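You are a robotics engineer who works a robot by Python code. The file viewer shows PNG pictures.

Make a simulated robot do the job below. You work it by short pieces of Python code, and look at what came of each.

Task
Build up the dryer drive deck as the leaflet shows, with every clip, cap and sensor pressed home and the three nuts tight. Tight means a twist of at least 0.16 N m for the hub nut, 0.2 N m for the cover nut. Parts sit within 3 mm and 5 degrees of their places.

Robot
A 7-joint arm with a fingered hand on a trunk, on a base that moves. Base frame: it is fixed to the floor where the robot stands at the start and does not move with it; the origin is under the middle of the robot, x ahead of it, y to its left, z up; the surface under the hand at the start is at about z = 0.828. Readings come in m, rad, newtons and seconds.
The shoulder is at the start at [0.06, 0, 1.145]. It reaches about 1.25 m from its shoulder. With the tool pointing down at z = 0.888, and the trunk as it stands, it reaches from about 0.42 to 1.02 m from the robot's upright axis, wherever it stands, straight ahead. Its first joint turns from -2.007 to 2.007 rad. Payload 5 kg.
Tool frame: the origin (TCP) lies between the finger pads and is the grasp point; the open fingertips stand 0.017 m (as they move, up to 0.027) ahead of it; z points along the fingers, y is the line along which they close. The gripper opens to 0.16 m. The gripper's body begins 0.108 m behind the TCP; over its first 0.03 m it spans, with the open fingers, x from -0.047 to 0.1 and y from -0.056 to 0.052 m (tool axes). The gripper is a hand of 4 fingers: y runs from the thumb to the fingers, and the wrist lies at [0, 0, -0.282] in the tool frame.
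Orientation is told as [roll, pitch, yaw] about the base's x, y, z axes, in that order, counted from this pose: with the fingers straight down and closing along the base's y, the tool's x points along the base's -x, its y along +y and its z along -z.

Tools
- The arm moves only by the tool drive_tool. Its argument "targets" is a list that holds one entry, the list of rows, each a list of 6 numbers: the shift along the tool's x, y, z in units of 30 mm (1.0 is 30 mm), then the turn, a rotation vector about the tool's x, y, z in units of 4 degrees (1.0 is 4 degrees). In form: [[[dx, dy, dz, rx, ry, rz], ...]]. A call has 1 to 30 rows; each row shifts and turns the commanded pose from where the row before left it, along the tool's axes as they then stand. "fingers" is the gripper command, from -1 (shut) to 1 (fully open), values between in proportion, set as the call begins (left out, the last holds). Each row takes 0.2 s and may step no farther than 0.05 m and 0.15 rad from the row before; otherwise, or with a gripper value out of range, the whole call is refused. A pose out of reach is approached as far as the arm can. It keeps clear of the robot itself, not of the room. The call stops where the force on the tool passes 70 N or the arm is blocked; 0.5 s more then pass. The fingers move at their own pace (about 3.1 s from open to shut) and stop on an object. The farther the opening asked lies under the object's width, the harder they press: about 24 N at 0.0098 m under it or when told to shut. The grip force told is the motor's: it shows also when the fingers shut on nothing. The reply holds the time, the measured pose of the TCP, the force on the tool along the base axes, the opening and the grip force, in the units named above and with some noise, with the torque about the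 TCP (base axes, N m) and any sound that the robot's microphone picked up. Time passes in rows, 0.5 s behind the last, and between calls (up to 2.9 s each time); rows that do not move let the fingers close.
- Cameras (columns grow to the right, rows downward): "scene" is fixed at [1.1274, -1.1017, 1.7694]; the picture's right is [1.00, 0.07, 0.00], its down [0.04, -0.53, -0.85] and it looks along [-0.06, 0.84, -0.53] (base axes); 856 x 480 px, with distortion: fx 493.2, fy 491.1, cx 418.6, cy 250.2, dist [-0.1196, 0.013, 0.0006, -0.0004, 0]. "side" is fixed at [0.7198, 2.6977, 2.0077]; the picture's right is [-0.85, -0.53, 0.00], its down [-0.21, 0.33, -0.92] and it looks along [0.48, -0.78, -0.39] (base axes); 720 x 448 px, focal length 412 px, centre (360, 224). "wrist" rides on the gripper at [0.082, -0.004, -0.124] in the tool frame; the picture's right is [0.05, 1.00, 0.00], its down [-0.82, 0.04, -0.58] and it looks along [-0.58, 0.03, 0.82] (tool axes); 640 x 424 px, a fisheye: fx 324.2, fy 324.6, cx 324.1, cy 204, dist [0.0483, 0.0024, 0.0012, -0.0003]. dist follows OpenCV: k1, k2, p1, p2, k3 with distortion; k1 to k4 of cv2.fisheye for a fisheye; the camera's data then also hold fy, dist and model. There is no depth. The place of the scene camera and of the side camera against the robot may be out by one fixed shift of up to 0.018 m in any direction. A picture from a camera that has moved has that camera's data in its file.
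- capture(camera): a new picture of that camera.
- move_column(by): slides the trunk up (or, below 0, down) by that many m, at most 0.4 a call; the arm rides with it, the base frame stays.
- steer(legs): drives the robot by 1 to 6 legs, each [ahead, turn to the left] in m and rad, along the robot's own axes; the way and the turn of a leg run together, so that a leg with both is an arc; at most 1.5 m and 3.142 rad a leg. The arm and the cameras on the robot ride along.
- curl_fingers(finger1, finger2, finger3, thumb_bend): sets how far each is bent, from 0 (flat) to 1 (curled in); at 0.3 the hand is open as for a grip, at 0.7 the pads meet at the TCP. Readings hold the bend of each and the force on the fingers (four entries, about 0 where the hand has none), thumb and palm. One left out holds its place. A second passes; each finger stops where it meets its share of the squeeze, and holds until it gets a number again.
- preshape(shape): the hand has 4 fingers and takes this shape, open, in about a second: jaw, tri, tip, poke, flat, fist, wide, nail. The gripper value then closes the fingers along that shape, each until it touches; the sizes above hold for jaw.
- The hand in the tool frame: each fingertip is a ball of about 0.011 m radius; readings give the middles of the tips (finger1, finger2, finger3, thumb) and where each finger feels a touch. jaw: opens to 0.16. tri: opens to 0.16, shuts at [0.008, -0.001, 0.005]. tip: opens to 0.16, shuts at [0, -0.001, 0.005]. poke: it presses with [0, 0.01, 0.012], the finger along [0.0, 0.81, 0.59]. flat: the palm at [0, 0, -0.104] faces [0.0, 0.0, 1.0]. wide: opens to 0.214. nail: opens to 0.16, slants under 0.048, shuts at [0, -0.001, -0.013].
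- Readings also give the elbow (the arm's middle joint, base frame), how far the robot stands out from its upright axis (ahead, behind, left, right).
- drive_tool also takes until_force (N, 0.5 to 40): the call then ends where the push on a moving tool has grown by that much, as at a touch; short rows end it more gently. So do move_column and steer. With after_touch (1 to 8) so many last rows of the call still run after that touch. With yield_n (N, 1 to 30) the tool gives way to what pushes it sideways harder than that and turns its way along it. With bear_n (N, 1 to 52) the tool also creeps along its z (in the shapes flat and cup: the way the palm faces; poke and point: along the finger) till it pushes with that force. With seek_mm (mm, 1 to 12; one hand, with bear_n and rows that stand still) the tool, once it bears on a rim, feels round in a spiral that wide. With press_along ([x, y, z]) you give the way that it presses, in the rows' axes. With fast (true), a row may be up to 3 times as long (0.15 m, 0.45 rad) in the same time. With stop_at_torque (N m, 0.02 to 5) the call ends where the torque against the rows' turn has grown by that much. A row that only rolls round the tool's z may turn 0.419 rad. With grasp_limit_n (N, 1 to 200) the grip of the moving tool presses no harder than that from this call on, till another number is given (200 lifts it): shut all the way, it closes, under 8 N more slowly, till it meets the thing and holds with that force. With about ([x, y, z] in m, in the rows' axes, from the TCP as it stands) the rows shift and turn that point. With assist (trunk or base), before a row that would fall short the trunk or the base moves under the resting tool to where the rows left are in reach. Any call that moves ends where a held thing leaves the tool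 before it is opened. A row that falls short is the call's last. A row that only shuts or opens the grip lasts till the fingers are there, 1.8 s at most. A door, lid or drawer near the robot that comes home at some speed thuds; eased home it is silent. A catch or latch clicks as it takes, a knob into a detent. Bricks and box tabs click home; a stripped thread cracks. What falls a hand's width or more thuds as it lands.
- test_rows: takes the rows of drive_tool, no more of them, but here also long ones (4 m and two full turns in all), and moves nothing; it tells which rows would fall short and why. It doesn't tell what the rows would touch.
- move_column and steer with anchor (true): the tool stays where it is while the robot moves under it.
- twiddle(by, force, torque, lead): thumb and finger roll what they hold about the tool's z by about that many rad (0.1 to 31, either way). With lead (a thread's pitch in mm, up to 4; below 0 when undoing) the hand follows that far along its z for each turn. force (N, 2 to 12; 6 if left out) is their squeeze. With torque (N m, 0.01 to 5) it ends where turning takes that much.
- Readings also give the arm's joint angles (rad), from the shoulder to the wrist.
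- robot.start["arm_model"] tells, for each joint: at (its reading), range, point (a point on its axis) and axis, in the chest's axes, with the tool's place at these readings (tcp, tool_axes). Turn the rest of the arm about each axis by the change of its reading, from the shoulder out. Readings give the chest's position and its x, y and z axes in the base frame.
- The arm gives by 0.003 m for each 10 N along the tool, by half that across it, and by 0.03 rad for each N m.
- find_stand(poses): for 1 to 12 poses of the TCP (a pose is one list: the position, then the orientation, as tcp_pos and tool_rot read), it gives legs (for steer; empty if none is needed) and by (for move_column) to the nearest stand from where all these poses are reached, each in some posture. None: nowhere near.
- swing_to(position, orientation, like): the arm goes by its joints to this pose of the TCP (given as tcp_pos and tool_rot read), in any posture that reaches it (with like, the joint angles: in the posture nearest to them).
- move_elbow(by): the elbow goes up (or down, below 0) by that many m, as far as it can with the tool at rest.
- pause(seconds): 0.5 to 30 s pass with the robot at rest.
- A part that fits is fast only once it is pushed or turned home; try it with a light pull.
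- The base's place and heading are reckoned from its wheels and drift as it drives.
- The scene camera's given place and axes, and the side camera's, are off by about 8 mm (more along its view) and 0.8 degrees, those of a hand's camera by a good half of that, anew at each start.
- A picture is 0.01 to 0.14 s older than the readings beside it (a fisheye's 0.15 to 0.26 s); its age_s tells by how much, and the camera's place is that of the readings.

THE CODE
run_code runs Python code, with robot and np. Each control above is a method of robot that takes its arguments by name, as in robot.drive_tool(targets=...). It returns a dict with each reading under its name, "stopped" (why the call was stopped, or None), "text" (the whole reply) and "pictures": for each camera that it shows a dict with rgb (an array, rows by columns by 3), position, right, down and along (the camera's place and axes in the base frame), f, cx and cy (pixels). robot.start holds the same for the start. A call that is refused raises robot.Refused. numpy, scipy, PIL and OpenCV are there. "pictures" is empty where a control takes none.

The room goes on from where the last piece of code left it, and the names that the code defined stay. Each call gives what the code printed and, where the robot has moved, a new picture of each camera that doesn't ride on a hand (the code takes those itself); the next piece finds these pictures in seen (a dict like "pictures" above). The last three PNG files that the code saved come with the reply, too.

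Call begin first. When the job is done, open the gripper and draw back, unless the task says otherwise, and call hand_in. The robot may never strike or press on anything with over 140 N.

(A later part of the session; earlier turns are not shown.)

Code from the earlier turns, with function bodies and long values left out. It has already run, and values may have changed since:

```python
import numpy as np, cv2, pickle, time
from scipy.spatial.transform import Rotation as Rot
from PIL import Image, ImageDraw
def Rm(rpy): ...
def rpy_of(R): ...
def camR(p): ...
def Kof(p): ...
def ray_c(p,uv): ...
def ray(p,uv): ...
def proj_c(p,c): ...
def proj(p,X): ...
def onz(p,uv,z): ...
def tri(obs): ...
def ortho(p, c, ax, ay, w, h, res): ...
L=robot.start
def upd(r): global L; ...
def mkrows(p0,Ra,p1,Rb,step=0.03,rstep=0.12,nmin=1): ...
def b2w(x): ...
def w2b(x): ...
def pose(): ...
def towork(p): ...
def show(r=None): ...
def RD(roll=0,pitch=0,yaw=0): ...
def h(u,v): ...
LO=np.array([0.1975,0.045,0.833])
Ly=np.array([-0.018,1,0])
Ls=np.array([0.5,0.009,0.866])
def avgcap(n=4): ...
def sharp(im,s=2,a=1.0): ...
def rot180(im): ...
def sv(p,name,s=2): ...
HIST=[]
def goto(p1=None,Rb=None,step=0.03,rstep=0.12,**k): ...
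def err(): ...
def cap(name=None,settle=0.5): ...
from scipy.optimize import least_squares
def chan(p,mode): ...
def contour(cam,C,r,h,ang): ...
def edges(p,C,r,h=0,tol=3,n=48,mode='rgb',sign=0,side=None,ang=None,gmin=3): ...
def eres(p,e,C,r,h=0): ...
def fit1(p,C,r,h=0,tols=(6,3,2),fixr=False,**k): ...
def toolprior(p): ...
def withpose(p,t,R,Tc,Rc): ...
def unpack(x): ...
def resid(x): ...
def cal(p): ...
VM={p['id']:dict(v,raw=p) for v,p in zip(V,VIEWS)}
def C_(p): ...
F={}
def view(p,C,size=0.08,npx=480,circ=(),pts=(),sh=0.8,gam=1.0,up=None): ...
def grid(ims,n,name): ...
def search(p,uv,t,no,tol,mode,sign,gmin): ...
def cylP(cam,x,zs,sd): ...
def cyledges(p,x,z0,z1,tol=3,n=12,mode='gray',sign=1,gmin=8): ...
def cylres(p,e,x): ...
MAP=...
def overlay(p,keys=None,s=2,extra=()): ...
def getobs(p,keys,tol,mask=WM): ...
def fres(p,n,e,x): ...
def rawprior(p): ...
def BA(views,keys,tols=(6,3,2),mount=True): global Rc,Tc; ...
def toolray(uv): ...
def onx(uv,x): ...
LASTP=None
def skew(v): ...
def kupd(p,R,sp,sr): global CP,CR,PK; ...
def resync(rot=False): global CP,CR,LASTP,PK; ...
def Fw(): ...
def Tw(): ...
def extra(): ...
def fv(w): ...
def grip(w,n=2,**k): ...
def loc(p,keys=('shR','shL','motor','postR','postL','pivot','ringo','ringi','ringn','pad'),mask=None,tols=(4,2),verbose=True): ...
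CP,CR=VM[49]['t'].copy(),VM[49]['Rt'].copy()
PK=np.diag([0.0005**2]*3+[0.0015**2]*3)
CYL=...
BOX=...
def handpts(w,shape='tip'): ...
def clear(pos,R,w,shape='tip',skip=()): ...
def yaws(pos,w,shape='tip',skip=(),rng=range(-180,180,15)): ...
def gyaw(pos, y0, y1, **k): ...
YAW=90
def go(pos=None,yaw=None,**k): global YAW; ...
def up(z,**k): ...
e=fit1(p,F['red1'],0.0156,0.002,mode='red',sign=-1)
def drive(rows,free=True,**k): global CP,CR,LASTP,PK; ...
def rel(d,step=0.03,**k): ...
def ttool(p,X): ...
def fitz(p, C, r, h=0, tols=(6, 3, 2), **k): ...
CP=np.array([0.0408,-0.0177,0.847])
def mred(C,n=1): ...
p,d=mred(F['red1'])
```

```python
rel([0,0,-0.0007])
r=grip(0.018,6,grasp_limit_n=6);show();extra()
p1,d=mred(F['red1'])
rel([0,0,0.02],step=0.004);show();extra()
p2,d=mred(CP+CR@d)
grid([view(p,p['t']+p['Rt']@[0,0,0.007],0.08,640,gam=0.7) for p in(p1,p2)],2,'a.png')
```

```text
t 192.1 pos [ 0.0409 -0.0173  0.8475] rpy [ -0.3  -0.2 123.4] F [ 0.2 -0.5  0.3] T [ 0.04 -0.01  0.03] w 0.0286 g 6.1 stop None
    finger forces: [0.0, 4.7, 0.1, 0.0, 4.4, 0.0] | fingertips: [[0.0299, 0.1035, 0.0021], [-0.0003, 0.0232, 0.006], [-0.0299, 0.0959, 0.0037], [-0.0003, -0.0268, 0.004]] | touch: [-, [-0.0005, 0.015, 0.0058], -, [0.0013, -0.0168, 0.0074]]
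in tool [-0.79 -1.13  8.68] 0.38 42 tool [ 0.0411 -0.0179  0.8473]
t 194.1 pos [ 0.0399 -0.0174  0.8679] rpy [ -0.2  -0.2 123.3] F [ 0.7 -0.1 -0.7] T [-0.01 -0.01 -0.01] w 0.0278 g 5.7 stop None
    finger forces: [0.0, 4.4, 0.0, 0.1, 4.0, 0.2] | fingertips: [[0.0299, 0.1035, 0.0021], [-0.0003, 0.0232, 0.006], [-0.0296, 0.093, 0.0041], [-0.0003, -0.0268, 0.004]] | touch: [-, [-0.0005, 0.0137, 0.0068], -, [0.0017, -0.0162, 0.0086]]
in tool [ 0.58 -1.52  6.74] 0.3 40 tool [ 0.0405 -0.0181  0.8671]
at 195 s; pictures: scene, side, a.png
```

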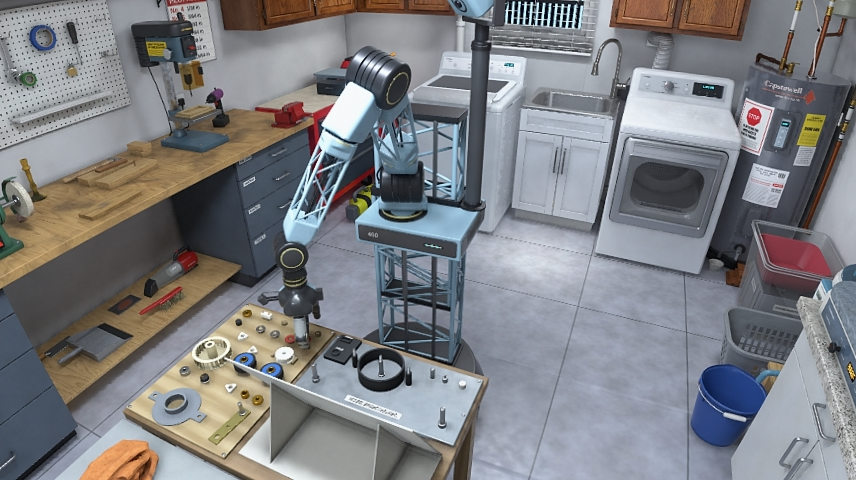

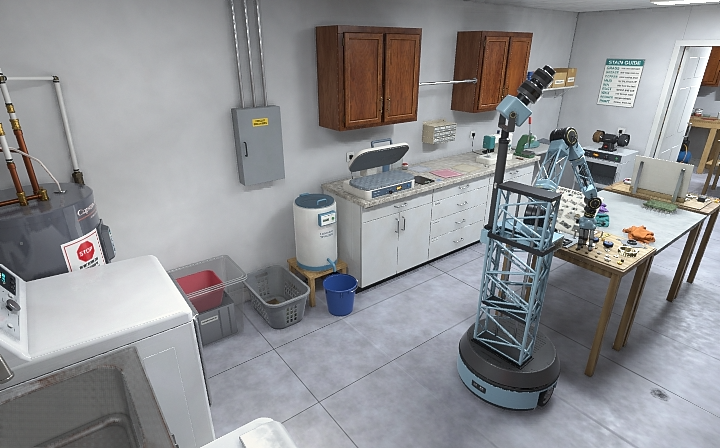

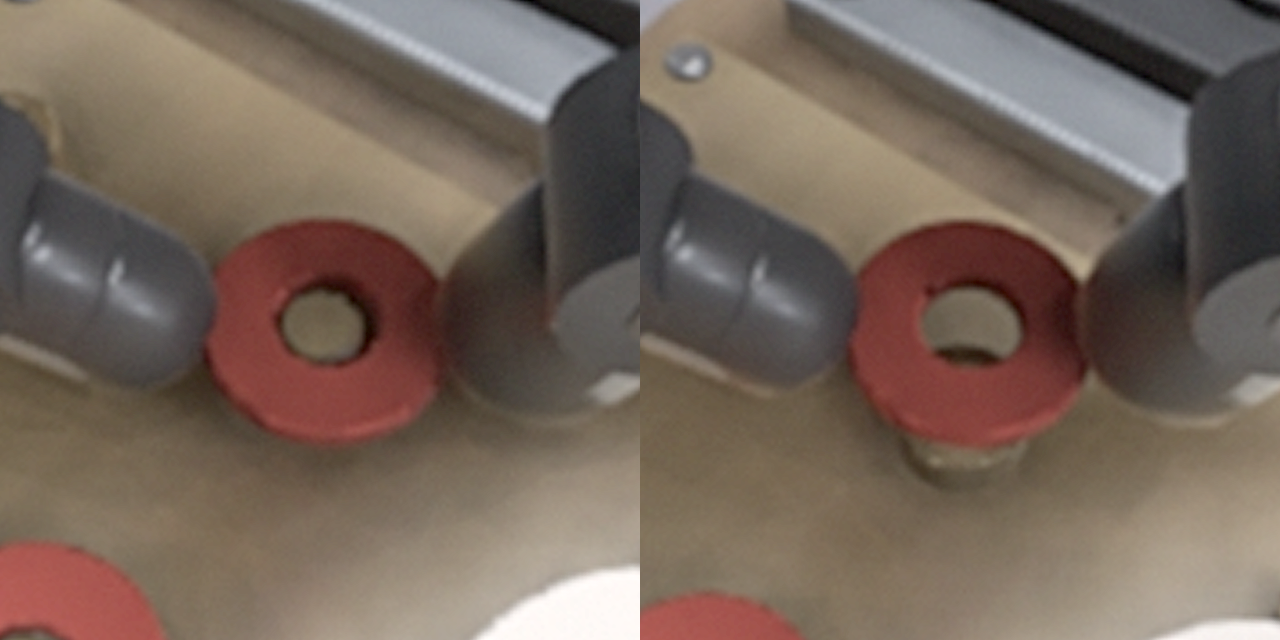

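```python
def handpts(w,shape='tip'):
    P=[]
    def seg(a,b,r,n=4):
        for t in np.linspace(0,1,n): P.append(np.r_[np.array(a)*(1-t)+np.array(b)*t,r])
    hw=w/2
    for x in(0,0.03,-0.03):
        if x==0 or shape=='jaw' or (shape=='tri' and x>0):
            seg([x,hw+.011,.006],[x,hw+.0245,-.0145],.011);seg([x,hw+.0245,-.0145],[x,.052+hw*.55,-.051],.013);seg([x,.052+hw*.55,-.051],[x,.045,-.104],.014)
        else:
            seg([x,.123,-.013],[x,.045,-.104],.012,8);seg([x,.123,-.013],[x,.104,.002],.011,3);seg([x,.09,.005],[x,.104,.002],.011,3)
    seg([0,-hw-.013,.004],[0,-hw-.0235,-.0205],.013);seg([0,-hw-.0235,-.0205],[0,-.053-hw*.55,-.053],.016);seg([0,-.053-hw*.55,-.053],[0,-.04,-.11],.02)
    P.append([0.082,0,-0.13,0.03])
    for x in(-.03,.03):
        for y in(-.04,.04): P.append([x,y,-.125,.02])
    return np.array(P)
del CYL['red1'];CYL['peg4']=[*F['red1'][:2],.009,.84]
yaws([*F['shR'][:2],0.856],0.040,skip=['shR'],rng=range(-250,-190,5))
up(0.93);go([*F['shR'][:2],0.93],-228);
HD=np.array([0.0003,-0.0015,0.0072])
go(np.r_[F['shR'][:2],0.906]-CR@[HD[0],HD[1],0]);show();extra()
p,d=mred(CP+CR@HD)
pl=loc(p)
print('shaft in tool',ttool(pl,F['shR'])*1000)
sv(p,'b.png')
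Image.fromarray(view(pl,pl['t']+pl['Rt']@[0,0,0.012],0.06,720,gam=0.7,circ=[[*F['shR'][:2],0.8895,0.00575]])).save('a.png')
```

```text
-250:-7(block) -245:-7(block) -240:-7(block) -235:-7(block) -230:-4(block) -225:2(pul) -220:-4(pul) -215:-5(pul) -210:-5(pul) -205:-5(pul) -200:-2(pul) -195:-1(blue1)
t 197.9 pos [0.1339 0.0805 0.9043] rpy [  0.    0.3 132. ] F [-0.3 -0.6 -0.5] T [-0.   -0.05  0.  ] w 0.0275 g 5.4 stop None
    finger forces: [0.0, 4.6, 0.0, 0.0, 4.1, 0.0] | fingertips: [[0.0299, 0.1035, 0.0021], [-0.0001, 0.0232, 0.0069], [-0.0296, 0.093, 0.0041], [0.0001, -0.0262, 0.0036]] | touch: [-, [-0.0005, 0.0153, 0.0071], -, [0.0021, -0.0172, 0.0078]]
in tool [ 0.36 -0.58  7.79] 0.36 43 tool [0.1348 0.0804 0.905 ]
loc [ 0.5  -0.18 -0.67 -0.82  0.1  -0.1 ] [('motor', 14), ('postR', 12), ('ringo', 19), ('ringi', 17), ('ringn', 13), ('pad', 12)]
shaft in tool [ 0.2682 -1.7755 15.3277]
at 198 s; pictures: scene, side, b.png, a.png
```

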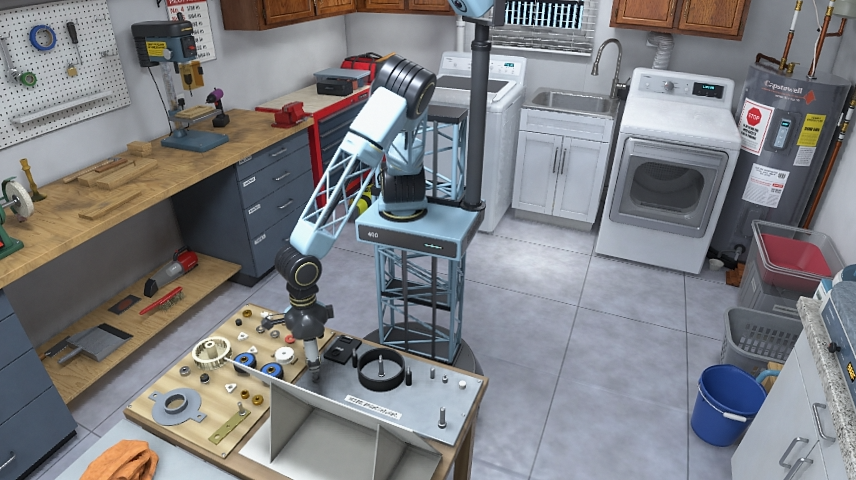

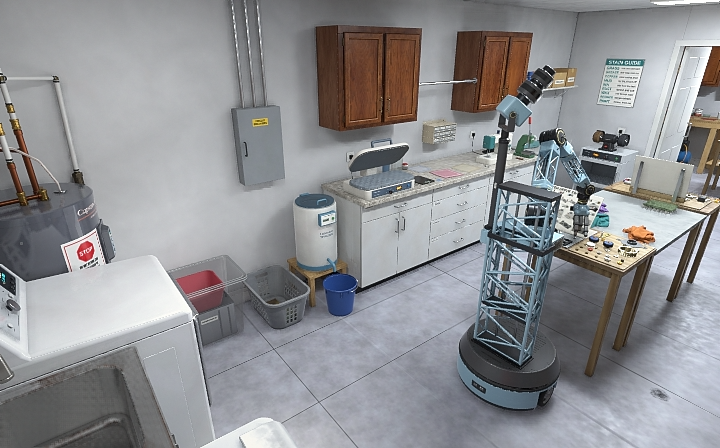

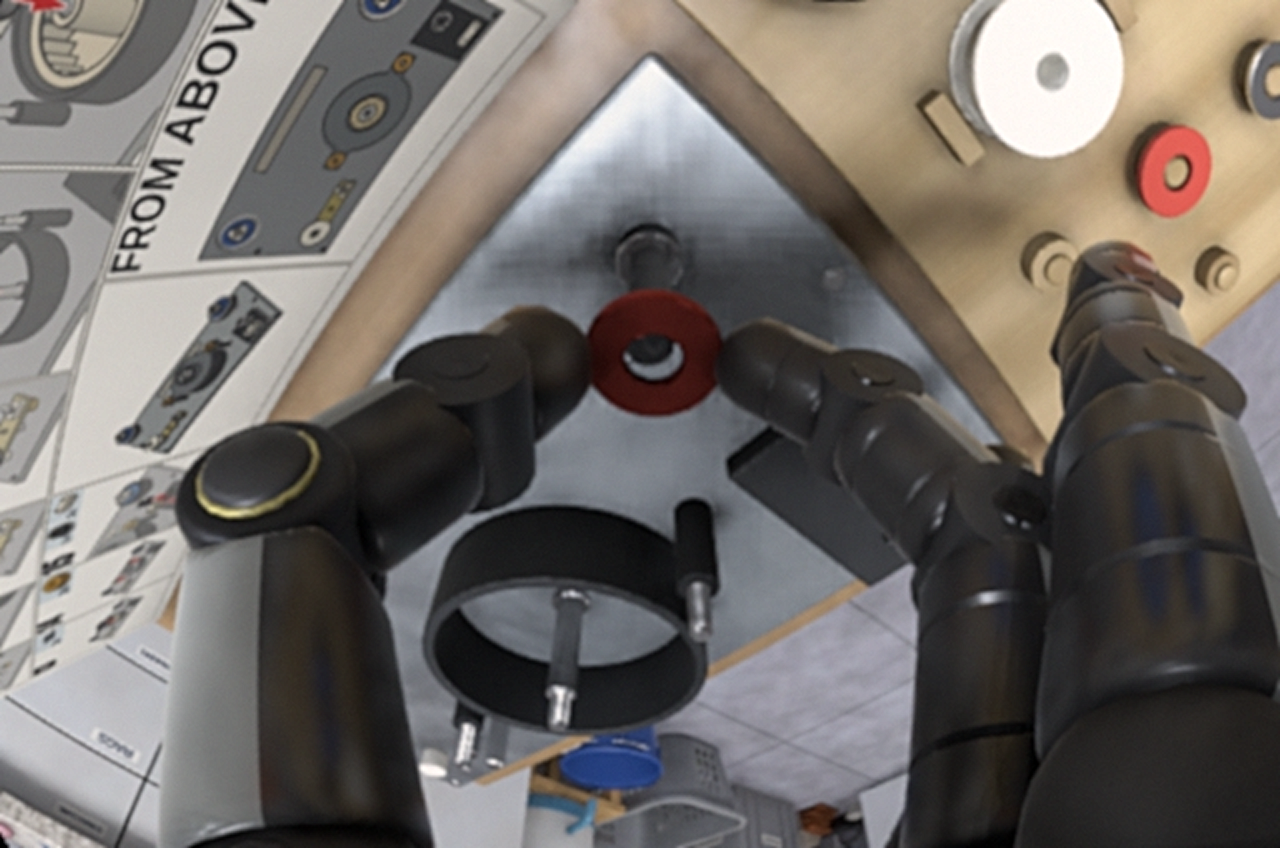

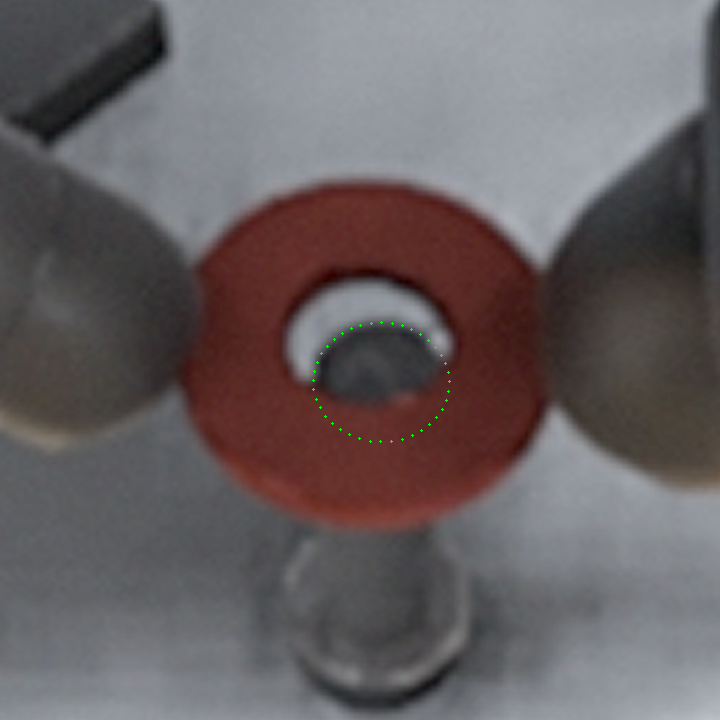

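```python
BOX['block']=[-0.036,0.06,0.051,0.118,0.843];BOX['sockF']=[-0.025,-0.008,0.063,0.095,0.847];CYL['sockS']=[*F['sockS'][:2],0.0125,0.847]
yaws([*F['shR'][:2],0.858],0.038,skip=['shR'],rng=range(-240,-210,2))
dd=ttool(pl,F['shR'])-d;rel(CR@[dd[0],dd[1],0])
up(0.858,step=0.003,until_force=2);show();extra()
p=cal(cap());Image.fromarray(view(p,p['t']+p['Rt']@[0,0,0.012],0.08,720,gam=0.7)).save('a.png')
```

```text
-240:-3(sockS) -238:-1(block) -236:-1(block) -234:-1(block) -232:-1(block) -230:0(block) -228:2(block) -226:4(block) -224:2(pul) -222:-0(pul) -220:-2(pul) -218:-3(pul) -216:-3(pul) -214:-3(pul) -212:-3(pul)
STOP stopped in row 15: the force on the tool changed by as much as was asked; the commanded pose now lies on the row's line, as far along as the tool got
t 202.3 pos [0.1357 0.0791 0.8667] rpy [  0.    0.3 132. ] F [-3.8 -3.1 -1.2] T [-0.01  0.02  0.01] w 0.0229 g 6.0 stop stopped in row 15: the force on the tool changed by as much as was asked; the commanded pose now lies on the row's line, as far along as the tool got
    finger forces: [0.0, 4.7, 0.0, 0.0, 0.3, 0.0] | fingertips: [[0.0299, 0.1035, 0.0021], [0.0, 0.021, 0.0052], [-0.0296, 0.093, 0.0041], [-0.0002, -0.0215, 0.0019]] | touch: [-, [-0.001, 0.0128, 0.0076], -, -] | stopped in row 15: the force on the tool changed by as much as was asked; the commanded pose now lies on the row's line, as far along as the tool got
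at 203 s; pictures: scene, side, a.png
```

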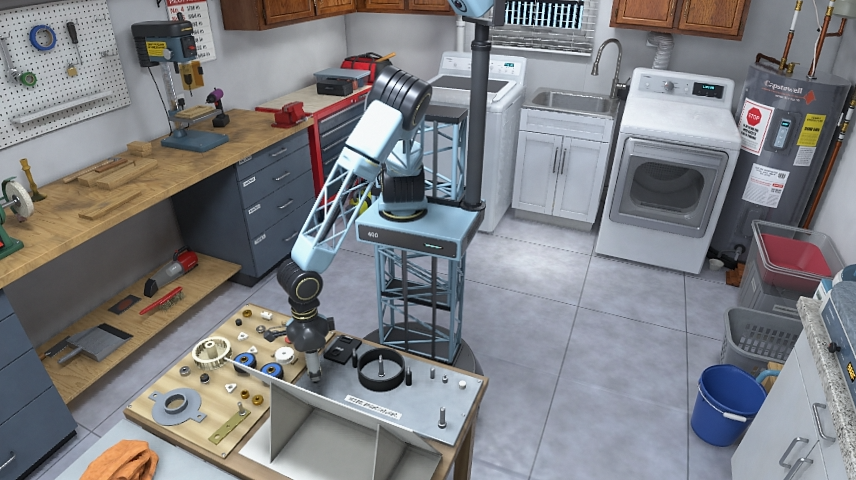

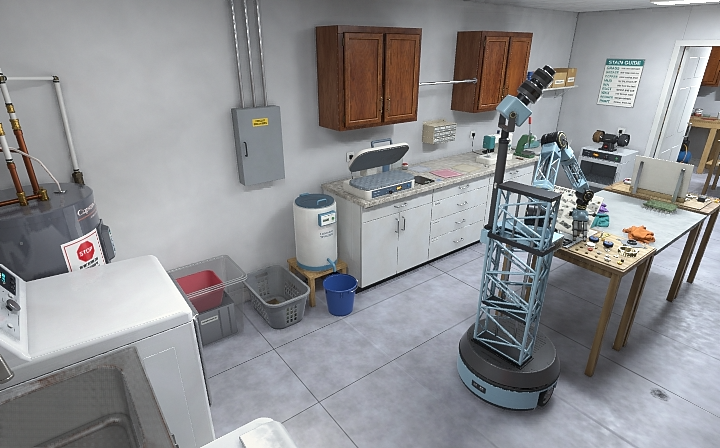

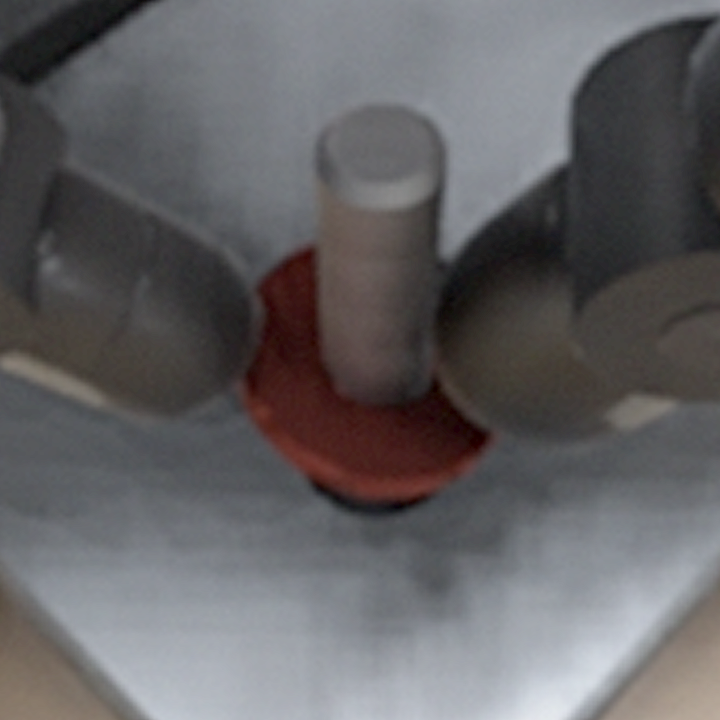

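```python
grip(0.042,5);show();extra()
up(0.92,step=0.02)
p=loc(cal(cap()));Image.fromarray(view(p,[*F['shR'][:2],0.855],0.08,720,gam=0.7,circ=[[*F['shR'][:2],0.8435,0.0156]])).save('a.png')
print(fitz(p,[*F['shR'][:2],0.843],0.01565,0.0025,mode='red',sign=-1))
```

```text
t 206.1 pos [0.1354 0.0787 0.8667] rpy [ -0.1   0.3 132. ] F [-0.1 -0.3  0.3] T [-0.02  0.02  0.01] w 0.0416 g 0.0 stop None
    finger forces: [0.1, 0.0, 0.1, 0.0, 0.0, 0.0] | fingertips: [[0.0307, 0.1253, -0.0146], [0.0006, 0.0321, 0.0059], [-0.0299, 0.1237, -0.0137], [-0.0007, -0.0342, 0.004]]
loc [ 1.1   0.17 -0.19  0.17  0.12 -0.86] [('motor', 22), ('postR', 12), ('ringo', 21), ('ringi', 19), ('ringn', 14), ('pad', 12)]
(array([0.1368, 0.0809, 0.8463]), np.float64(0.21063994888050475), 42)
at 208 s; pictures: scene, side, a.png
```

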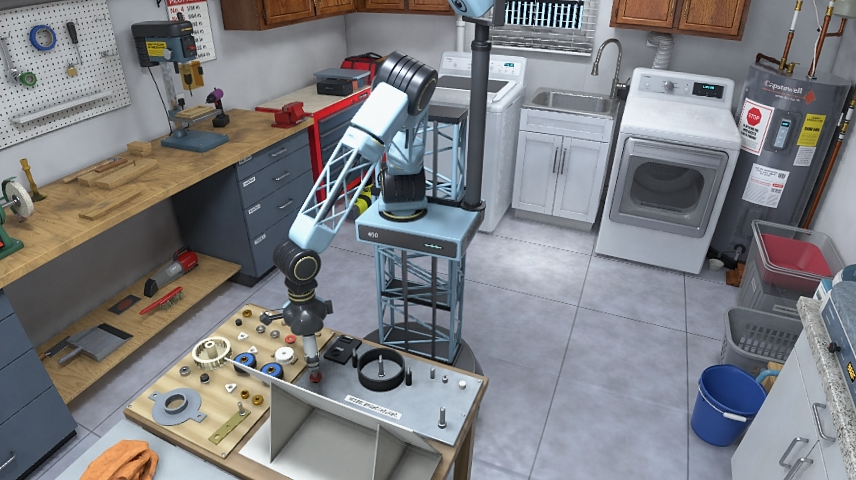

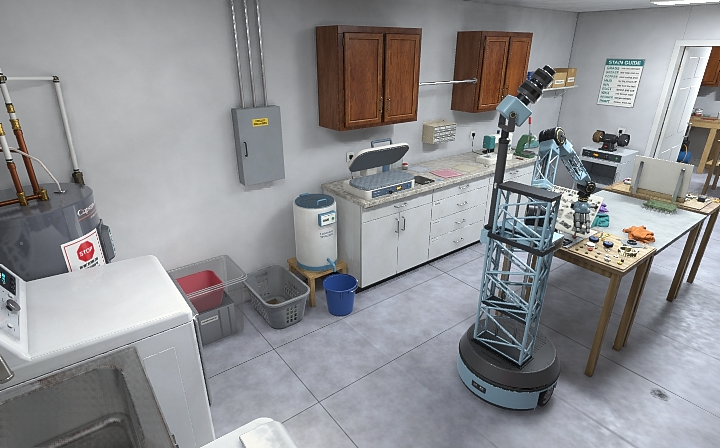

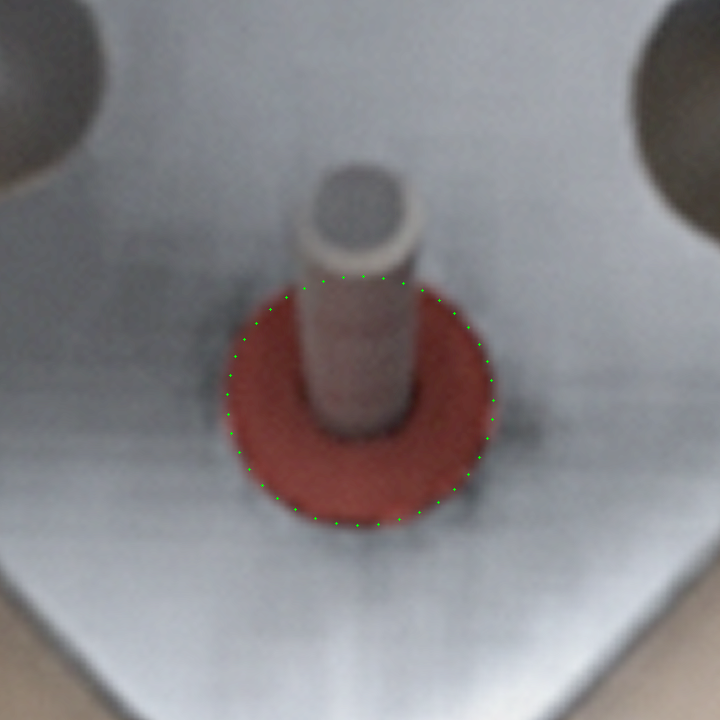

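```python
TILT=np.eye(3)
def tilt(rx=0,ry=0):
    global TILT
    TILT=Rot.from_rotvec(np.radians([rx,ry,0])).as_matrix()
def gyaw(pos,y0,y1,**k):
    n=int(np.ceil(abs(y1-y0)/120)) or 1;p0=CP.copy();pos=np.array(pos,float)
    for i in range(1,n+1):
        r=goto(p0+(pos-p0)*i/n,RD(0,0,y0+(y1-y0)*i/n)@TILT,rstep=0.14,**k)
        if r['stopped']: break
    return r
def down(z,step=0.003,**k): return goto([CP[0],CP[1],z],step=step,**k)
CYL['wR']=[*F['shR'][:2],.016,.846]
yaws([*F['red2'][:2],0.847],0.040,skip=['red2'],rng=range(30,75,5))
go([0.06,0.03,0.96]);tilt(-2.2);go([*F['red2'][:2],0.95],50)
go([*F['red2'][:2],0.856])
def centre(meas,C,tol=0.0003,n=3,off=(0,0)):
    for i in range(n):
        p,d=meas(C);w=p['Rt']@(d-[off[0],off[1],d[2]])+p['Rt']@[0,0,d[2]];w[2]=0
        if np.linalg.norm(w)<tol: break
        rel(w)
    return p,d
p,d=centre(mred,F['red2'])
down(0.842,0.001,until_force=1.5);show();extra()
p,d=mred(F['red2']);extra()
```

```text
30:-4(peg1) 35:-1(peg1) 40:3(peg1) 45:9 50:9 55:3(peg1) 60:-2(peg1) 65:-4(peg1) 70:-3(peg1)
in tool [-1.36 -0.9  16.01] 0.11 48 tool [ 0.0409 -0.0734  0.8559]
in tool [ 0.2  -0.54 15.95] 0.13 48 tool [ 0.042  -0.0724  0.8559]
STOP stopped in row 10: the force on the tool changed by as much as was asked; the commanded pose now lies on the row's line, as far along as the tool got
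t 222.6 pos [ 0.0429 -0.0704  0.8473] rpy [ 2.2 -0.1 50. ] F [-0.5  0.1  1.2] T [-0.01  0.01 -0.01] w 0.0425 g 0.1 stop stopped in row 10: the force on the tool changed by as much as was asked; the commanded pose now lies on the row's line, as far along as the tool got
    finger forces: [0.1, 0.0, 0.1, 0.0, 0.4, 0.0] | fingertips: [[0.0302, 0.1239, -0.0144], [0.0006, 0.0321, 0.0059], [-0.0298, 0.1241, -0.015], [-0.0007, -0.0342, 0.004]] | touch: [-, -, -, [0.0012, -0.0381, 0.0198]] | stopped in row 10: the force on the tool changed by as much as was asked; the commanded pose now lies on the row's line, as far along as the tool got
in tool [ 1.07 -0.56  8.41] 0.15 48 tool [ 0.0425 -0.0715  0.8474]
    finger forces: [0.0, 0.1, 0.0, 0.1, 0.5, 0.0] | fingertips: [[0.0302, 0.1239, -0.0144], [0.0006, 0.0321, 0.0059], [-0.0298, 0.1241, -0.015], [-0.0001, -0.0344, 0.0037]] | touch: [-, -, -, [0.0011, -0.0372, 0.0189]]
at 223 s; pictures: scene, side
```

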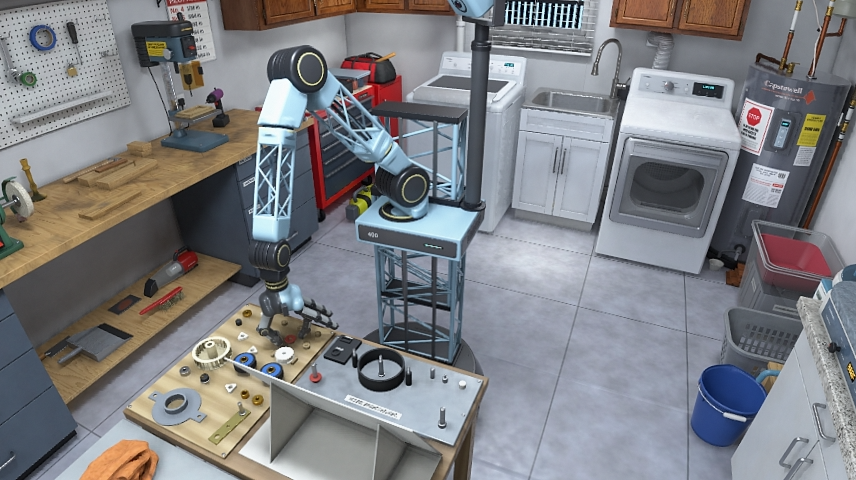

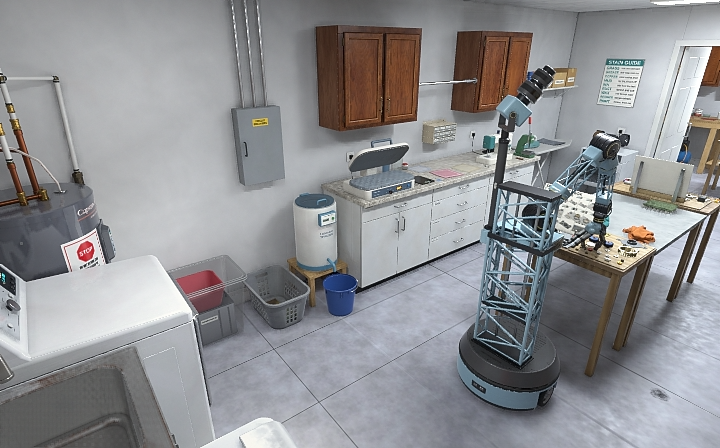

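```python
rel(CR@[0.0006,-0.0002,0]);p,d=mred(F['red2'])
r=grip(0.022,6,grasp_limit_n=4);show();extra()
rel([0,0,0.006],step=0.002);show();extra()
ps=[]
for i in range(3):
    upd(robot.pause(seconds=3));p,d=mred(CP+CR@[0,0,0.008]);extra();ps.append(p)
grid([view(p,p['t']+p['Rt']@[0,0,0.007],0.06,500,gam=0.7) for p in ps],3,'a.png')
```

```text
in tool [ 1.31 -0.68  8.31] 0.19 48 tool [ 0.0425 -0.0715  0.8477]
t 226.1 pos [ 0.0417 -0.072   0.8482] rpy [ 2.1 -0.1 50. ] F [0.2 0.2 2.6] T [-0.04 -0.07  0.02] w 0.0267 g 4.4 stop None
    finger forces: [0.0, 3.8, 0.1, 0.0, 5.9, 0.0] | fingertips: [[0.0296, 0.1053, -0.0011], [-0.0002, 0.0233, 0.006], [-0.0302, 0.1063, -0.0011], [-0.0003, -0.0271, 0.0038]] | touch: [-, [0.0008, 0.0157, 0.0079], -, [0.0007, -0.0204, 0.0105]]
t 227.2 pos [ 0.0427 -0.0711  0.8538] rpy [ 2.2 -0.1 49.8] F [-0.3  0.8 -0.3] T [-0.03 -0.   -0.02] w 0.0266 g 3.8 stop None
    finger forces: [0.0, 3.7, 0.0, 0.1, 3.8, 0.0] | fingertips: [[0.0296, 0.1053, -0.0011], [-0.0002, 0.0233, 0.006], [-0.0302, 0.1063, -0.0011], [-0.0003, -0.0271, 0.0038]] | touch: [-, [0.0005, 0.0145, 0.008], -, [0.0, -0.0165, 0.0067]]
in tool [ 1.6  -0.87  7.53] 0.3 44 tool [ 0.0424 -0.072   0.8537]
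    finger forces: [0.1, 3.8, 0.0, 0.0, 3.7, 0.0] | fingertips: [[0.0296, 0.1053, -0.0011], [-0.0002, 0.0233, 0.006], [-0.0302, 0.1063, -0.0011], [-0.0003, -0.0271, 0.0038]] | touch: [-, [-0.0005, 0.0157, 0.0081], -, [-0.0013, -0.0163, 0.0067]]
in tool [ 1.47 -0.9   7.69] 0.27 44 tool [ 0.0424 -0.072   0.8537]
    finger forces: [0.2, 3.7, 0.0, 0.0, 3.8, 0.0] | fingertips: [[0.0296, 0.1053, -0.0011], [-0.0002, 0.0233, 0.006], [-0.0302, 0.1063, -0.0011], [-0.0003, -0.0271, 0.0038]] | touch: [-, [-0.0001, 0.015, 0.0079], -, [-0.0011, -0.0162, 0.0071]]
in tool [ 1.22 -0.78  8.01] 0.26 44 tool [ 0.0424 -0.072   0.8537]
    finger forces: [0.0, 3.7, 0.0, 0.0, 3.7, 0.0] | fingertips: [[0.0296, 0.1053, -0.0011], [-0.0002, 0.0233, 0.006], [-0.0302, 0.1063, -0.0011], [-0.0003, -0.0271, 0.0038]] | touch: [-, [0.0, 0.0152, 0.0078], -, [-0.0009, -0.0157, 0.0067]]
at 238 s; pictures: scene, side, a.png
```

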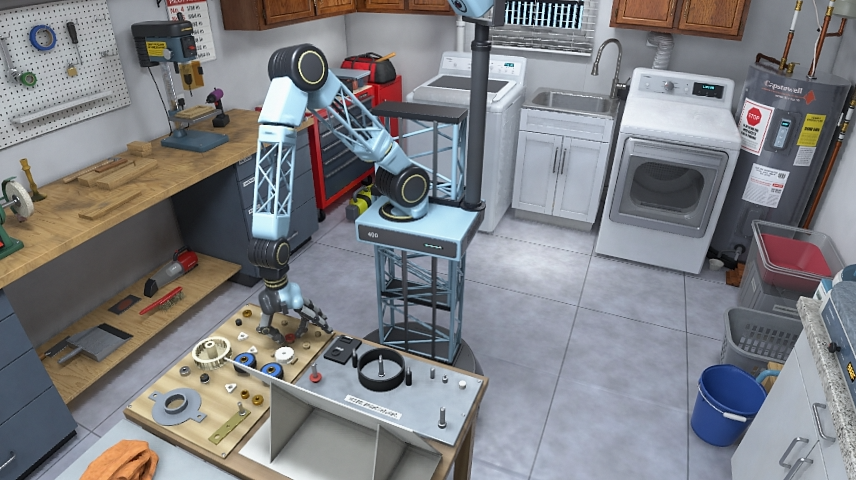

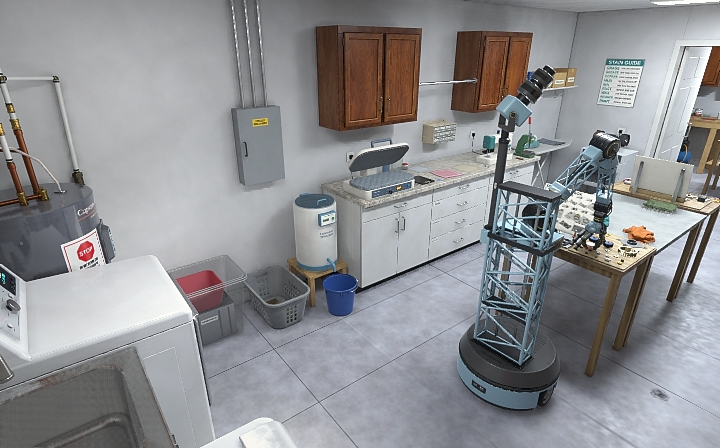

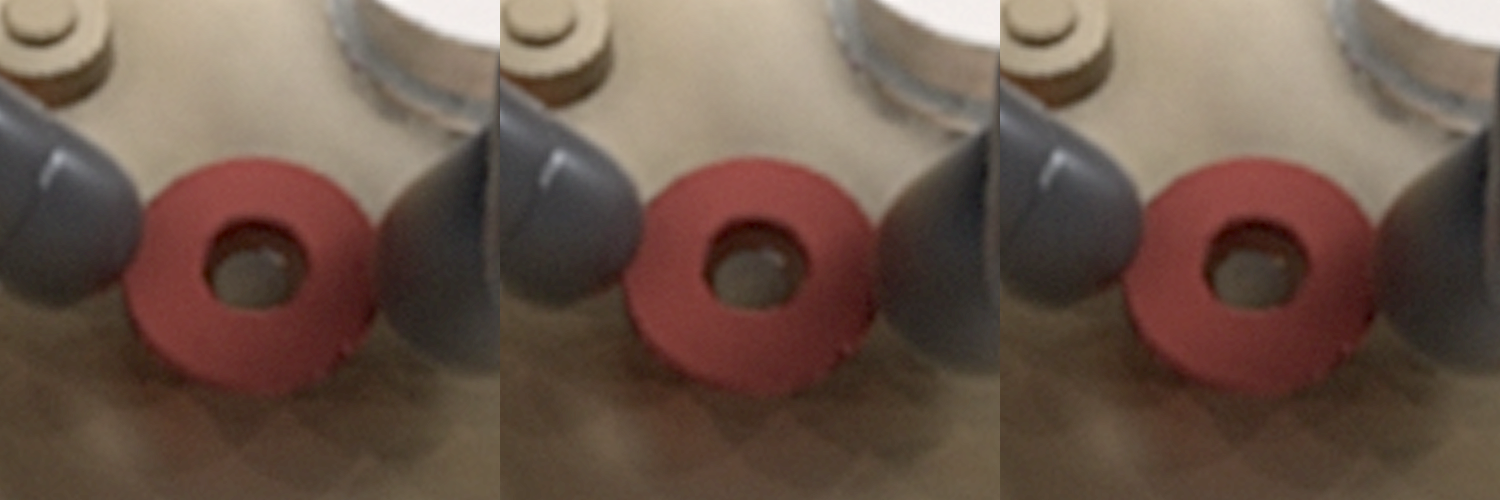

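```python
del CYL['red2'];CYL['peg5']=[*F['red2'][:2],.009,.84]
up(0.94)
go(np.r_[F['shL'][:2],0.94]-CR@[d[0],d[1],0],20,step=0.04)
def cylfit(p,x,z0,z1):
    # sideways offset of a post in this view
    e=cyledges(p,x,z0,z1,5)
    if len(e['pts'])<6: return None
    v=np.array(x[:2])-p['position'][:2];v/=np.linalg.norm(v);q=np.array([-v[1],v[0]])
    s=least_squares(lambda y:cylres(p,e,[*(np.array(x[:2])+q*y[0]*1e-3),x[2]]),[0.],loss='cauchy',f_scale=0.3);return q*s.x[0]*1e-3
p=cal(cap());pl=loc(p);print(cylfit(pl,MAP['shL'][1],0.85,0.884),pl['t']-CP)
down(0.905,0.02)
p,d=mred(CP+CR@d);pl=loc(p);extra()
W=pl['t']+pl['Rt']@d;print('washer-shaft',(W-F['shL'])*1000,cylfit(pl,MAP['shL'][1],0.845,0.86))
Image.fromarray(view(pl,pl['t']+pl['Rt']@[0,0,0.012],0.06,720,gam=0.7,circ=[[*F['shL'][:2],0.8895,0.00575]])).save('a.png')
```

```text
None [-0.0005  0.0005 -0.0001]
in tool [ 0.92 -0.34  9.62] 0.32 46 tool [0.1317 0.4313 0.9044]
    finger forces: [0.0, 3.3, 0.0, 0.0, 3.5, 0.1] | fingertips: [[0.0296, 0.1053, -0.0011], [-0.0002, 0.0233, 0.006], [-0.0302, 0.1063, -0.0011], [-0.0003, -0.0271, 0.0038]] | touch: [-, [-0.0004, 0.014, 0.0079], -, [-0.0003, -0.0167, 0.007]]
washer-shaft [ 0.5784 -0.7129  6.0124] None
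at 244 s; pictures: scene, side, a.png
```

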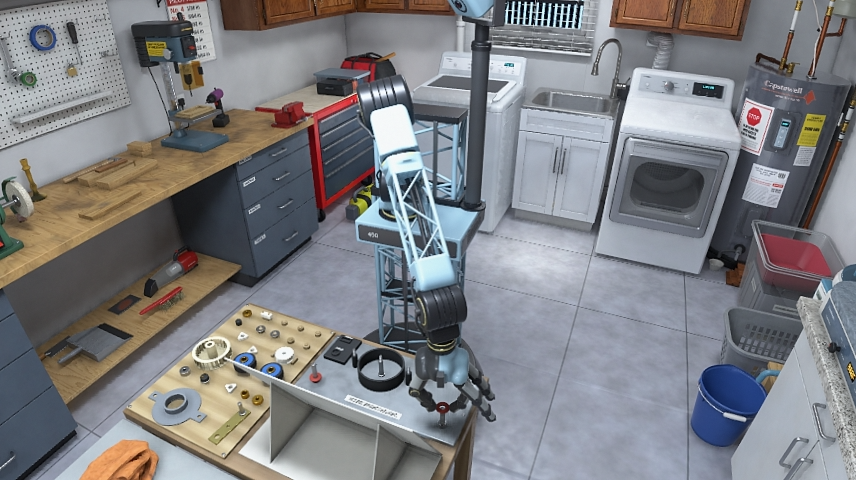

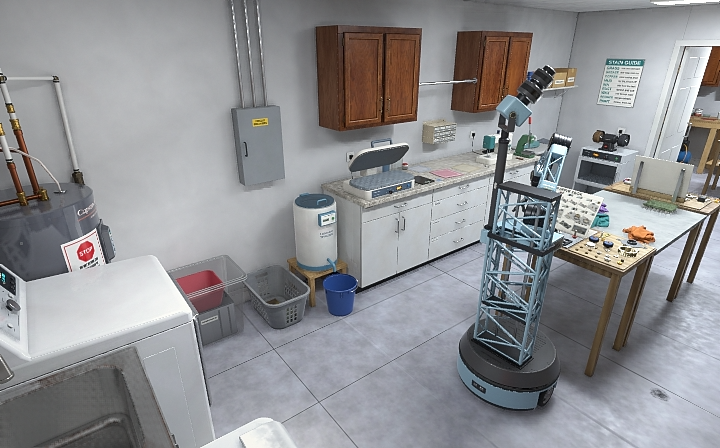

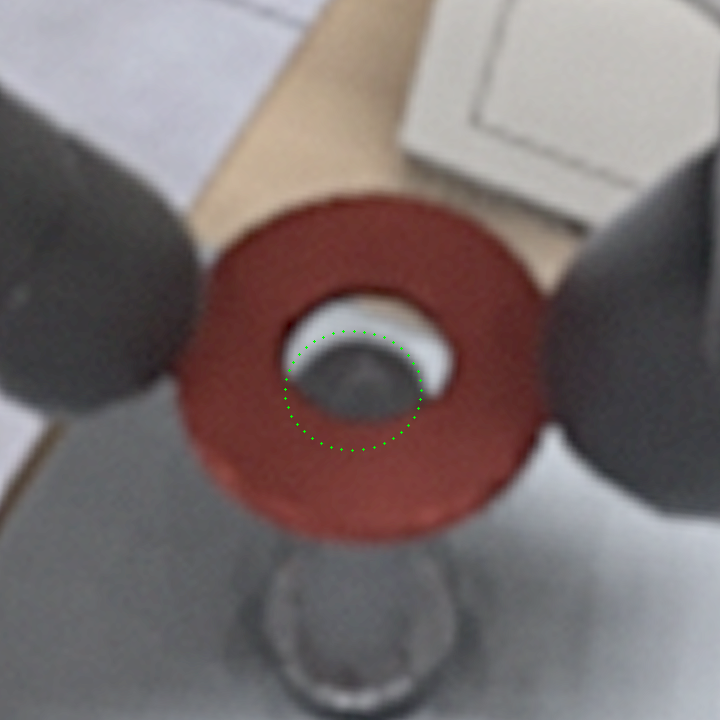

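```python
rel(CR@[0.0005,0.00045,0])
down(0.857,0.003,until_force=2);show();extra()
p0=cal(cap())
grip(0.042,4);up(0.92,step=0.02)
p=cal(cap());print(fitz(p,[*F['shL'][:2],0.845],0.01565,0.0025,mode='red',sign=-1))
grid([view(q,[*F['shL'][:2],0.855],0.08,600,gam=0.7) for q in(p0,p)],2,'a.png')
CYL['wL']=[*F['shL'][:2],.016,.846]
for n in('blue1','blue2'):
    for sh in('tip','jaw','tri'):
        print(n,sh);yaws([*F[n][:2],0.856],0.07,sh,skip=[n])
for n,wn in(('shR','wR'),('shL','wL')):
    for sh in('tip','jaw','tri'):
        print(n,sh);yaws([*F[n][:2],0.874],0.07,sh,skip=[n])
```

```text
STOP stopped in row 4: the force on the tool changed by as much as was asked; the commanded pose now lies on the row's line, as far along as the tool got
t 245.5 pos [0.1318 0.4331 0.8995] rpy [ 2.2 -0.2 19.9] F [-0.4 -1.  -1.1] T [ 0.02 -0.02 -0.02] w 0.0265 g 4.2 stop stopped in row 4: the force on the tool changed by as much as was asked; the commanded pose now lies on the row's line, as far along as the tool got
    finger forces: [0.1, 2.9, 0.0, 0.0, 4.4, 0.0] | fingertips: [[0.0296, 0.1053, -0.0011], [-0.0002, 0.0233, 0.006], [-0.0302, 0.1063, -0.0011], [-0.0003, -0.0271, 0.0038]] | touch: [-, [-0.0002, 0.0152, 0.0084], -, [0.0008, -0.016, 0.0054]] | stopped in row 4: the force on the tool changed by as much as was asked; the commanded pose now lies on the row's line, as far along as the tool got
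(array([0.1298, 0.4309, 0.8456]), np.float64(0.24522795267766612), 47)
blue1 tip
-180:-11(blue2) -165:-11(blue2) -150:-11(blue2) -135:-0(blue2) -120:1(bush) -105:-10(armstud) -90:-1(pul) -75:-11(armstud) -60:-12(leaflet) -45:-12(leaflet) -30:-12(leaflet) -15:-12(leaflet) 0:-11(leaflet) 15:-6(shR) 30:-6(shR) 45:-6(shR) 60:4(rail1) 75:-8(pul) 90:-8(pul) 105:-4(pul) 120:-8(pul) 135:-8(pul) 150:-11(blue2) 165:-11(blue2)
blue1 jaw
-180:-6(blue2) -165:-8(blue2) -150:-10(blue2) -135:-7(blue2) -120:6(blue2) -105:6(nutA) -90:-1(pul) -75:-5(pul) -60:-3(leaflet) -45:1(leaflet) -30:4(leaflet) -15:-3(leaflet) 0:-6(blue2) 15:-3(blue2) 30:6(blue2) 45:4(pul) 60:-7(pul) 75:-9(pul) 90:-3(pul) 105:-2(pul) 120:-3(pul) 135:-9(pul) 150:-10(blue2) 165:-9(blue2)
blue1 tri
-180:-9(blue2) -165:-11(blue2) -150:-11(blue2) -135:-0(blue2) -120:4(clipC) -105:6(nutA) -90:-1(pul) -75:-11(armstud) -60:-3(leaflet) -45:-8(leaflet) -30:-12(leaflet) -15:-12(leaflet) 0:-11(leaflet) 15:-3(blue2) 30:-6(shR) 45:-6(shR) 60:-7(pul) 75:-9(pul) 90:-3(pul) 105:-4(pul) 120:-8(pul) 135:-8(pul) 150:-10(blue2) 165:-9(blue2)
blue2 tip
-180:-11(wheel) -165:-12(hub) -150:-11(wheel) -135:-11(wheel) -120:-7(stat) -105:-8(stat) -90:5(clipC) -75:0(bush) -60:1(bush) -45:3(blue1) -30:-11(blue1) -15:-11(blue1) 0:-11(blue1) 15:-11(blue1) 30:-11(blue1) 45:-7(pul) 60:-8(pul) 75:-8(pul) 90:4(rail2) 105:4(clipB) 120:3(clipB) 135:-5(wheel) 150:-11(wheel) 165:-11(hub)
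blue2 jaw
-180:-6(blue1) -165:-3(blue1) -150:-6(wheel) -135:-4(wheel) -120:4(clipC) -105:4(clipC) -90:8 -75:3(clipB) -60:3(clipB) -45:-5(blue1) -30:-10(blue1) -15:-9(blue1) 0:-6(blue1) 15:-8(blue1) 30:-10(blue1) 45:-7(blue1) 60:6(clipB) 75:3(clipB) 90:3(clipB) 105:4(clipB) 120:3(clipB) 135:-1(wheel) 150:-6(wheel) 165:-4(wheel)
blue2 tri
-180:-11(wheel) -165:-12(hub) -150:-11(wheel) -135:-11(wheel) -120:-7(stat) -105:-8(stat) -90:8 -75:3(clipB) -60:3(clipB) -45:-5(blue1) -30:-10(blue1) -15:-9(blue1) 0:-9(blue1) 15:-11(blue1) 30:-11(blue1) 45:-0(blue1) 60:-8(pul) 75:-8(pul) 90:3(clipB) 105:4(clipB) 120:3(clipB) 135:-1(wheel) 150:-6(wheel) 165:-4(wheel)
shR tip
-180:-5(blue1) -165:-5(blue1) -150:-5(blue1) -135:-6(leaflet) -120:-12(leaflet) -105:-12(leaflet) -90:-12(leaflet) -75:-12(leaflet) -60:-12(leaflet) -45:-12(leaflet) -30:-12(leaflet) -15:9 0:-0(ring) 15:-10(ring) 30:-4(postR) 45:-9(ring) 60:-4(ring) 75:-9(postR) 90:14 105:11 120:12 135:16 150:12 165:1(blue1)
shR jaw
-180:19 -165:22 -150:14 -135:10 -120:7(leaflet) -105:8 -90:13 -75:8 -60:7(leaflet) -45:10 -30:14 -15:21 0:26 15:24 30:21 45:23 60:20 75:16 90:14 105:15 120:19 135:23 150:25 165:19
shR tri
-180:12 -165:8(blue1) -150:-5(blue1) -135:-5(blue1) -120:1(blue1) -105:3(leaflet) -90:-12(leaflet) -75:-12(leaflet) -60:-12(leaflet) -45:-12(leaflet) -30:-12(leaflet) -15:9 0:26 15:21 30:-0(ring) 45:-9(ring) 60:-4(ring) 75:-9(postR) 90:14 105:11 120:12 135:18 150:25 165:18
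shL tip
-180:26 -165:12 -150:-9(leaflet) -135:-12(leaflet) -120:-12(leaflet) -105:-12(leaflet) -90:-12(leaflet) -75:-12(leaflet) -60:-12(leaflet) -45:-4(leaflet) -30:17 -15:26 0:26 15:26 30:26 45:26 60:20 75:16 90:14 105:15 120:19 135:9 150:18 165:11
shL jaw
-180:26 -165:22 -150:15 -135:10 -120:7(leaflet) -105:8 -90:13 -75:9 -60:7(leaflet) -45:10 -30:14 -15:21 0:26 15:26 30:26 45:26 60:20 75:16 90:14 105:15 120:19 135:26 150:26 165:26
shL tri
-180:26 -165:22 -150:15 -135:10 -120:-12(leaflet) -105:-12(leaflet) -90:-12(leaflet) -75:-12(leaflet) -60:-12(leaflet) -45:-4(leaflet) -30:17 -15:26 0:26 15:26 30:26 45:26 60:20 75:16 90:14 105:15 120:19 135:21 150:18 165:11
at 249 s; pictures: scene, side, a.png
```

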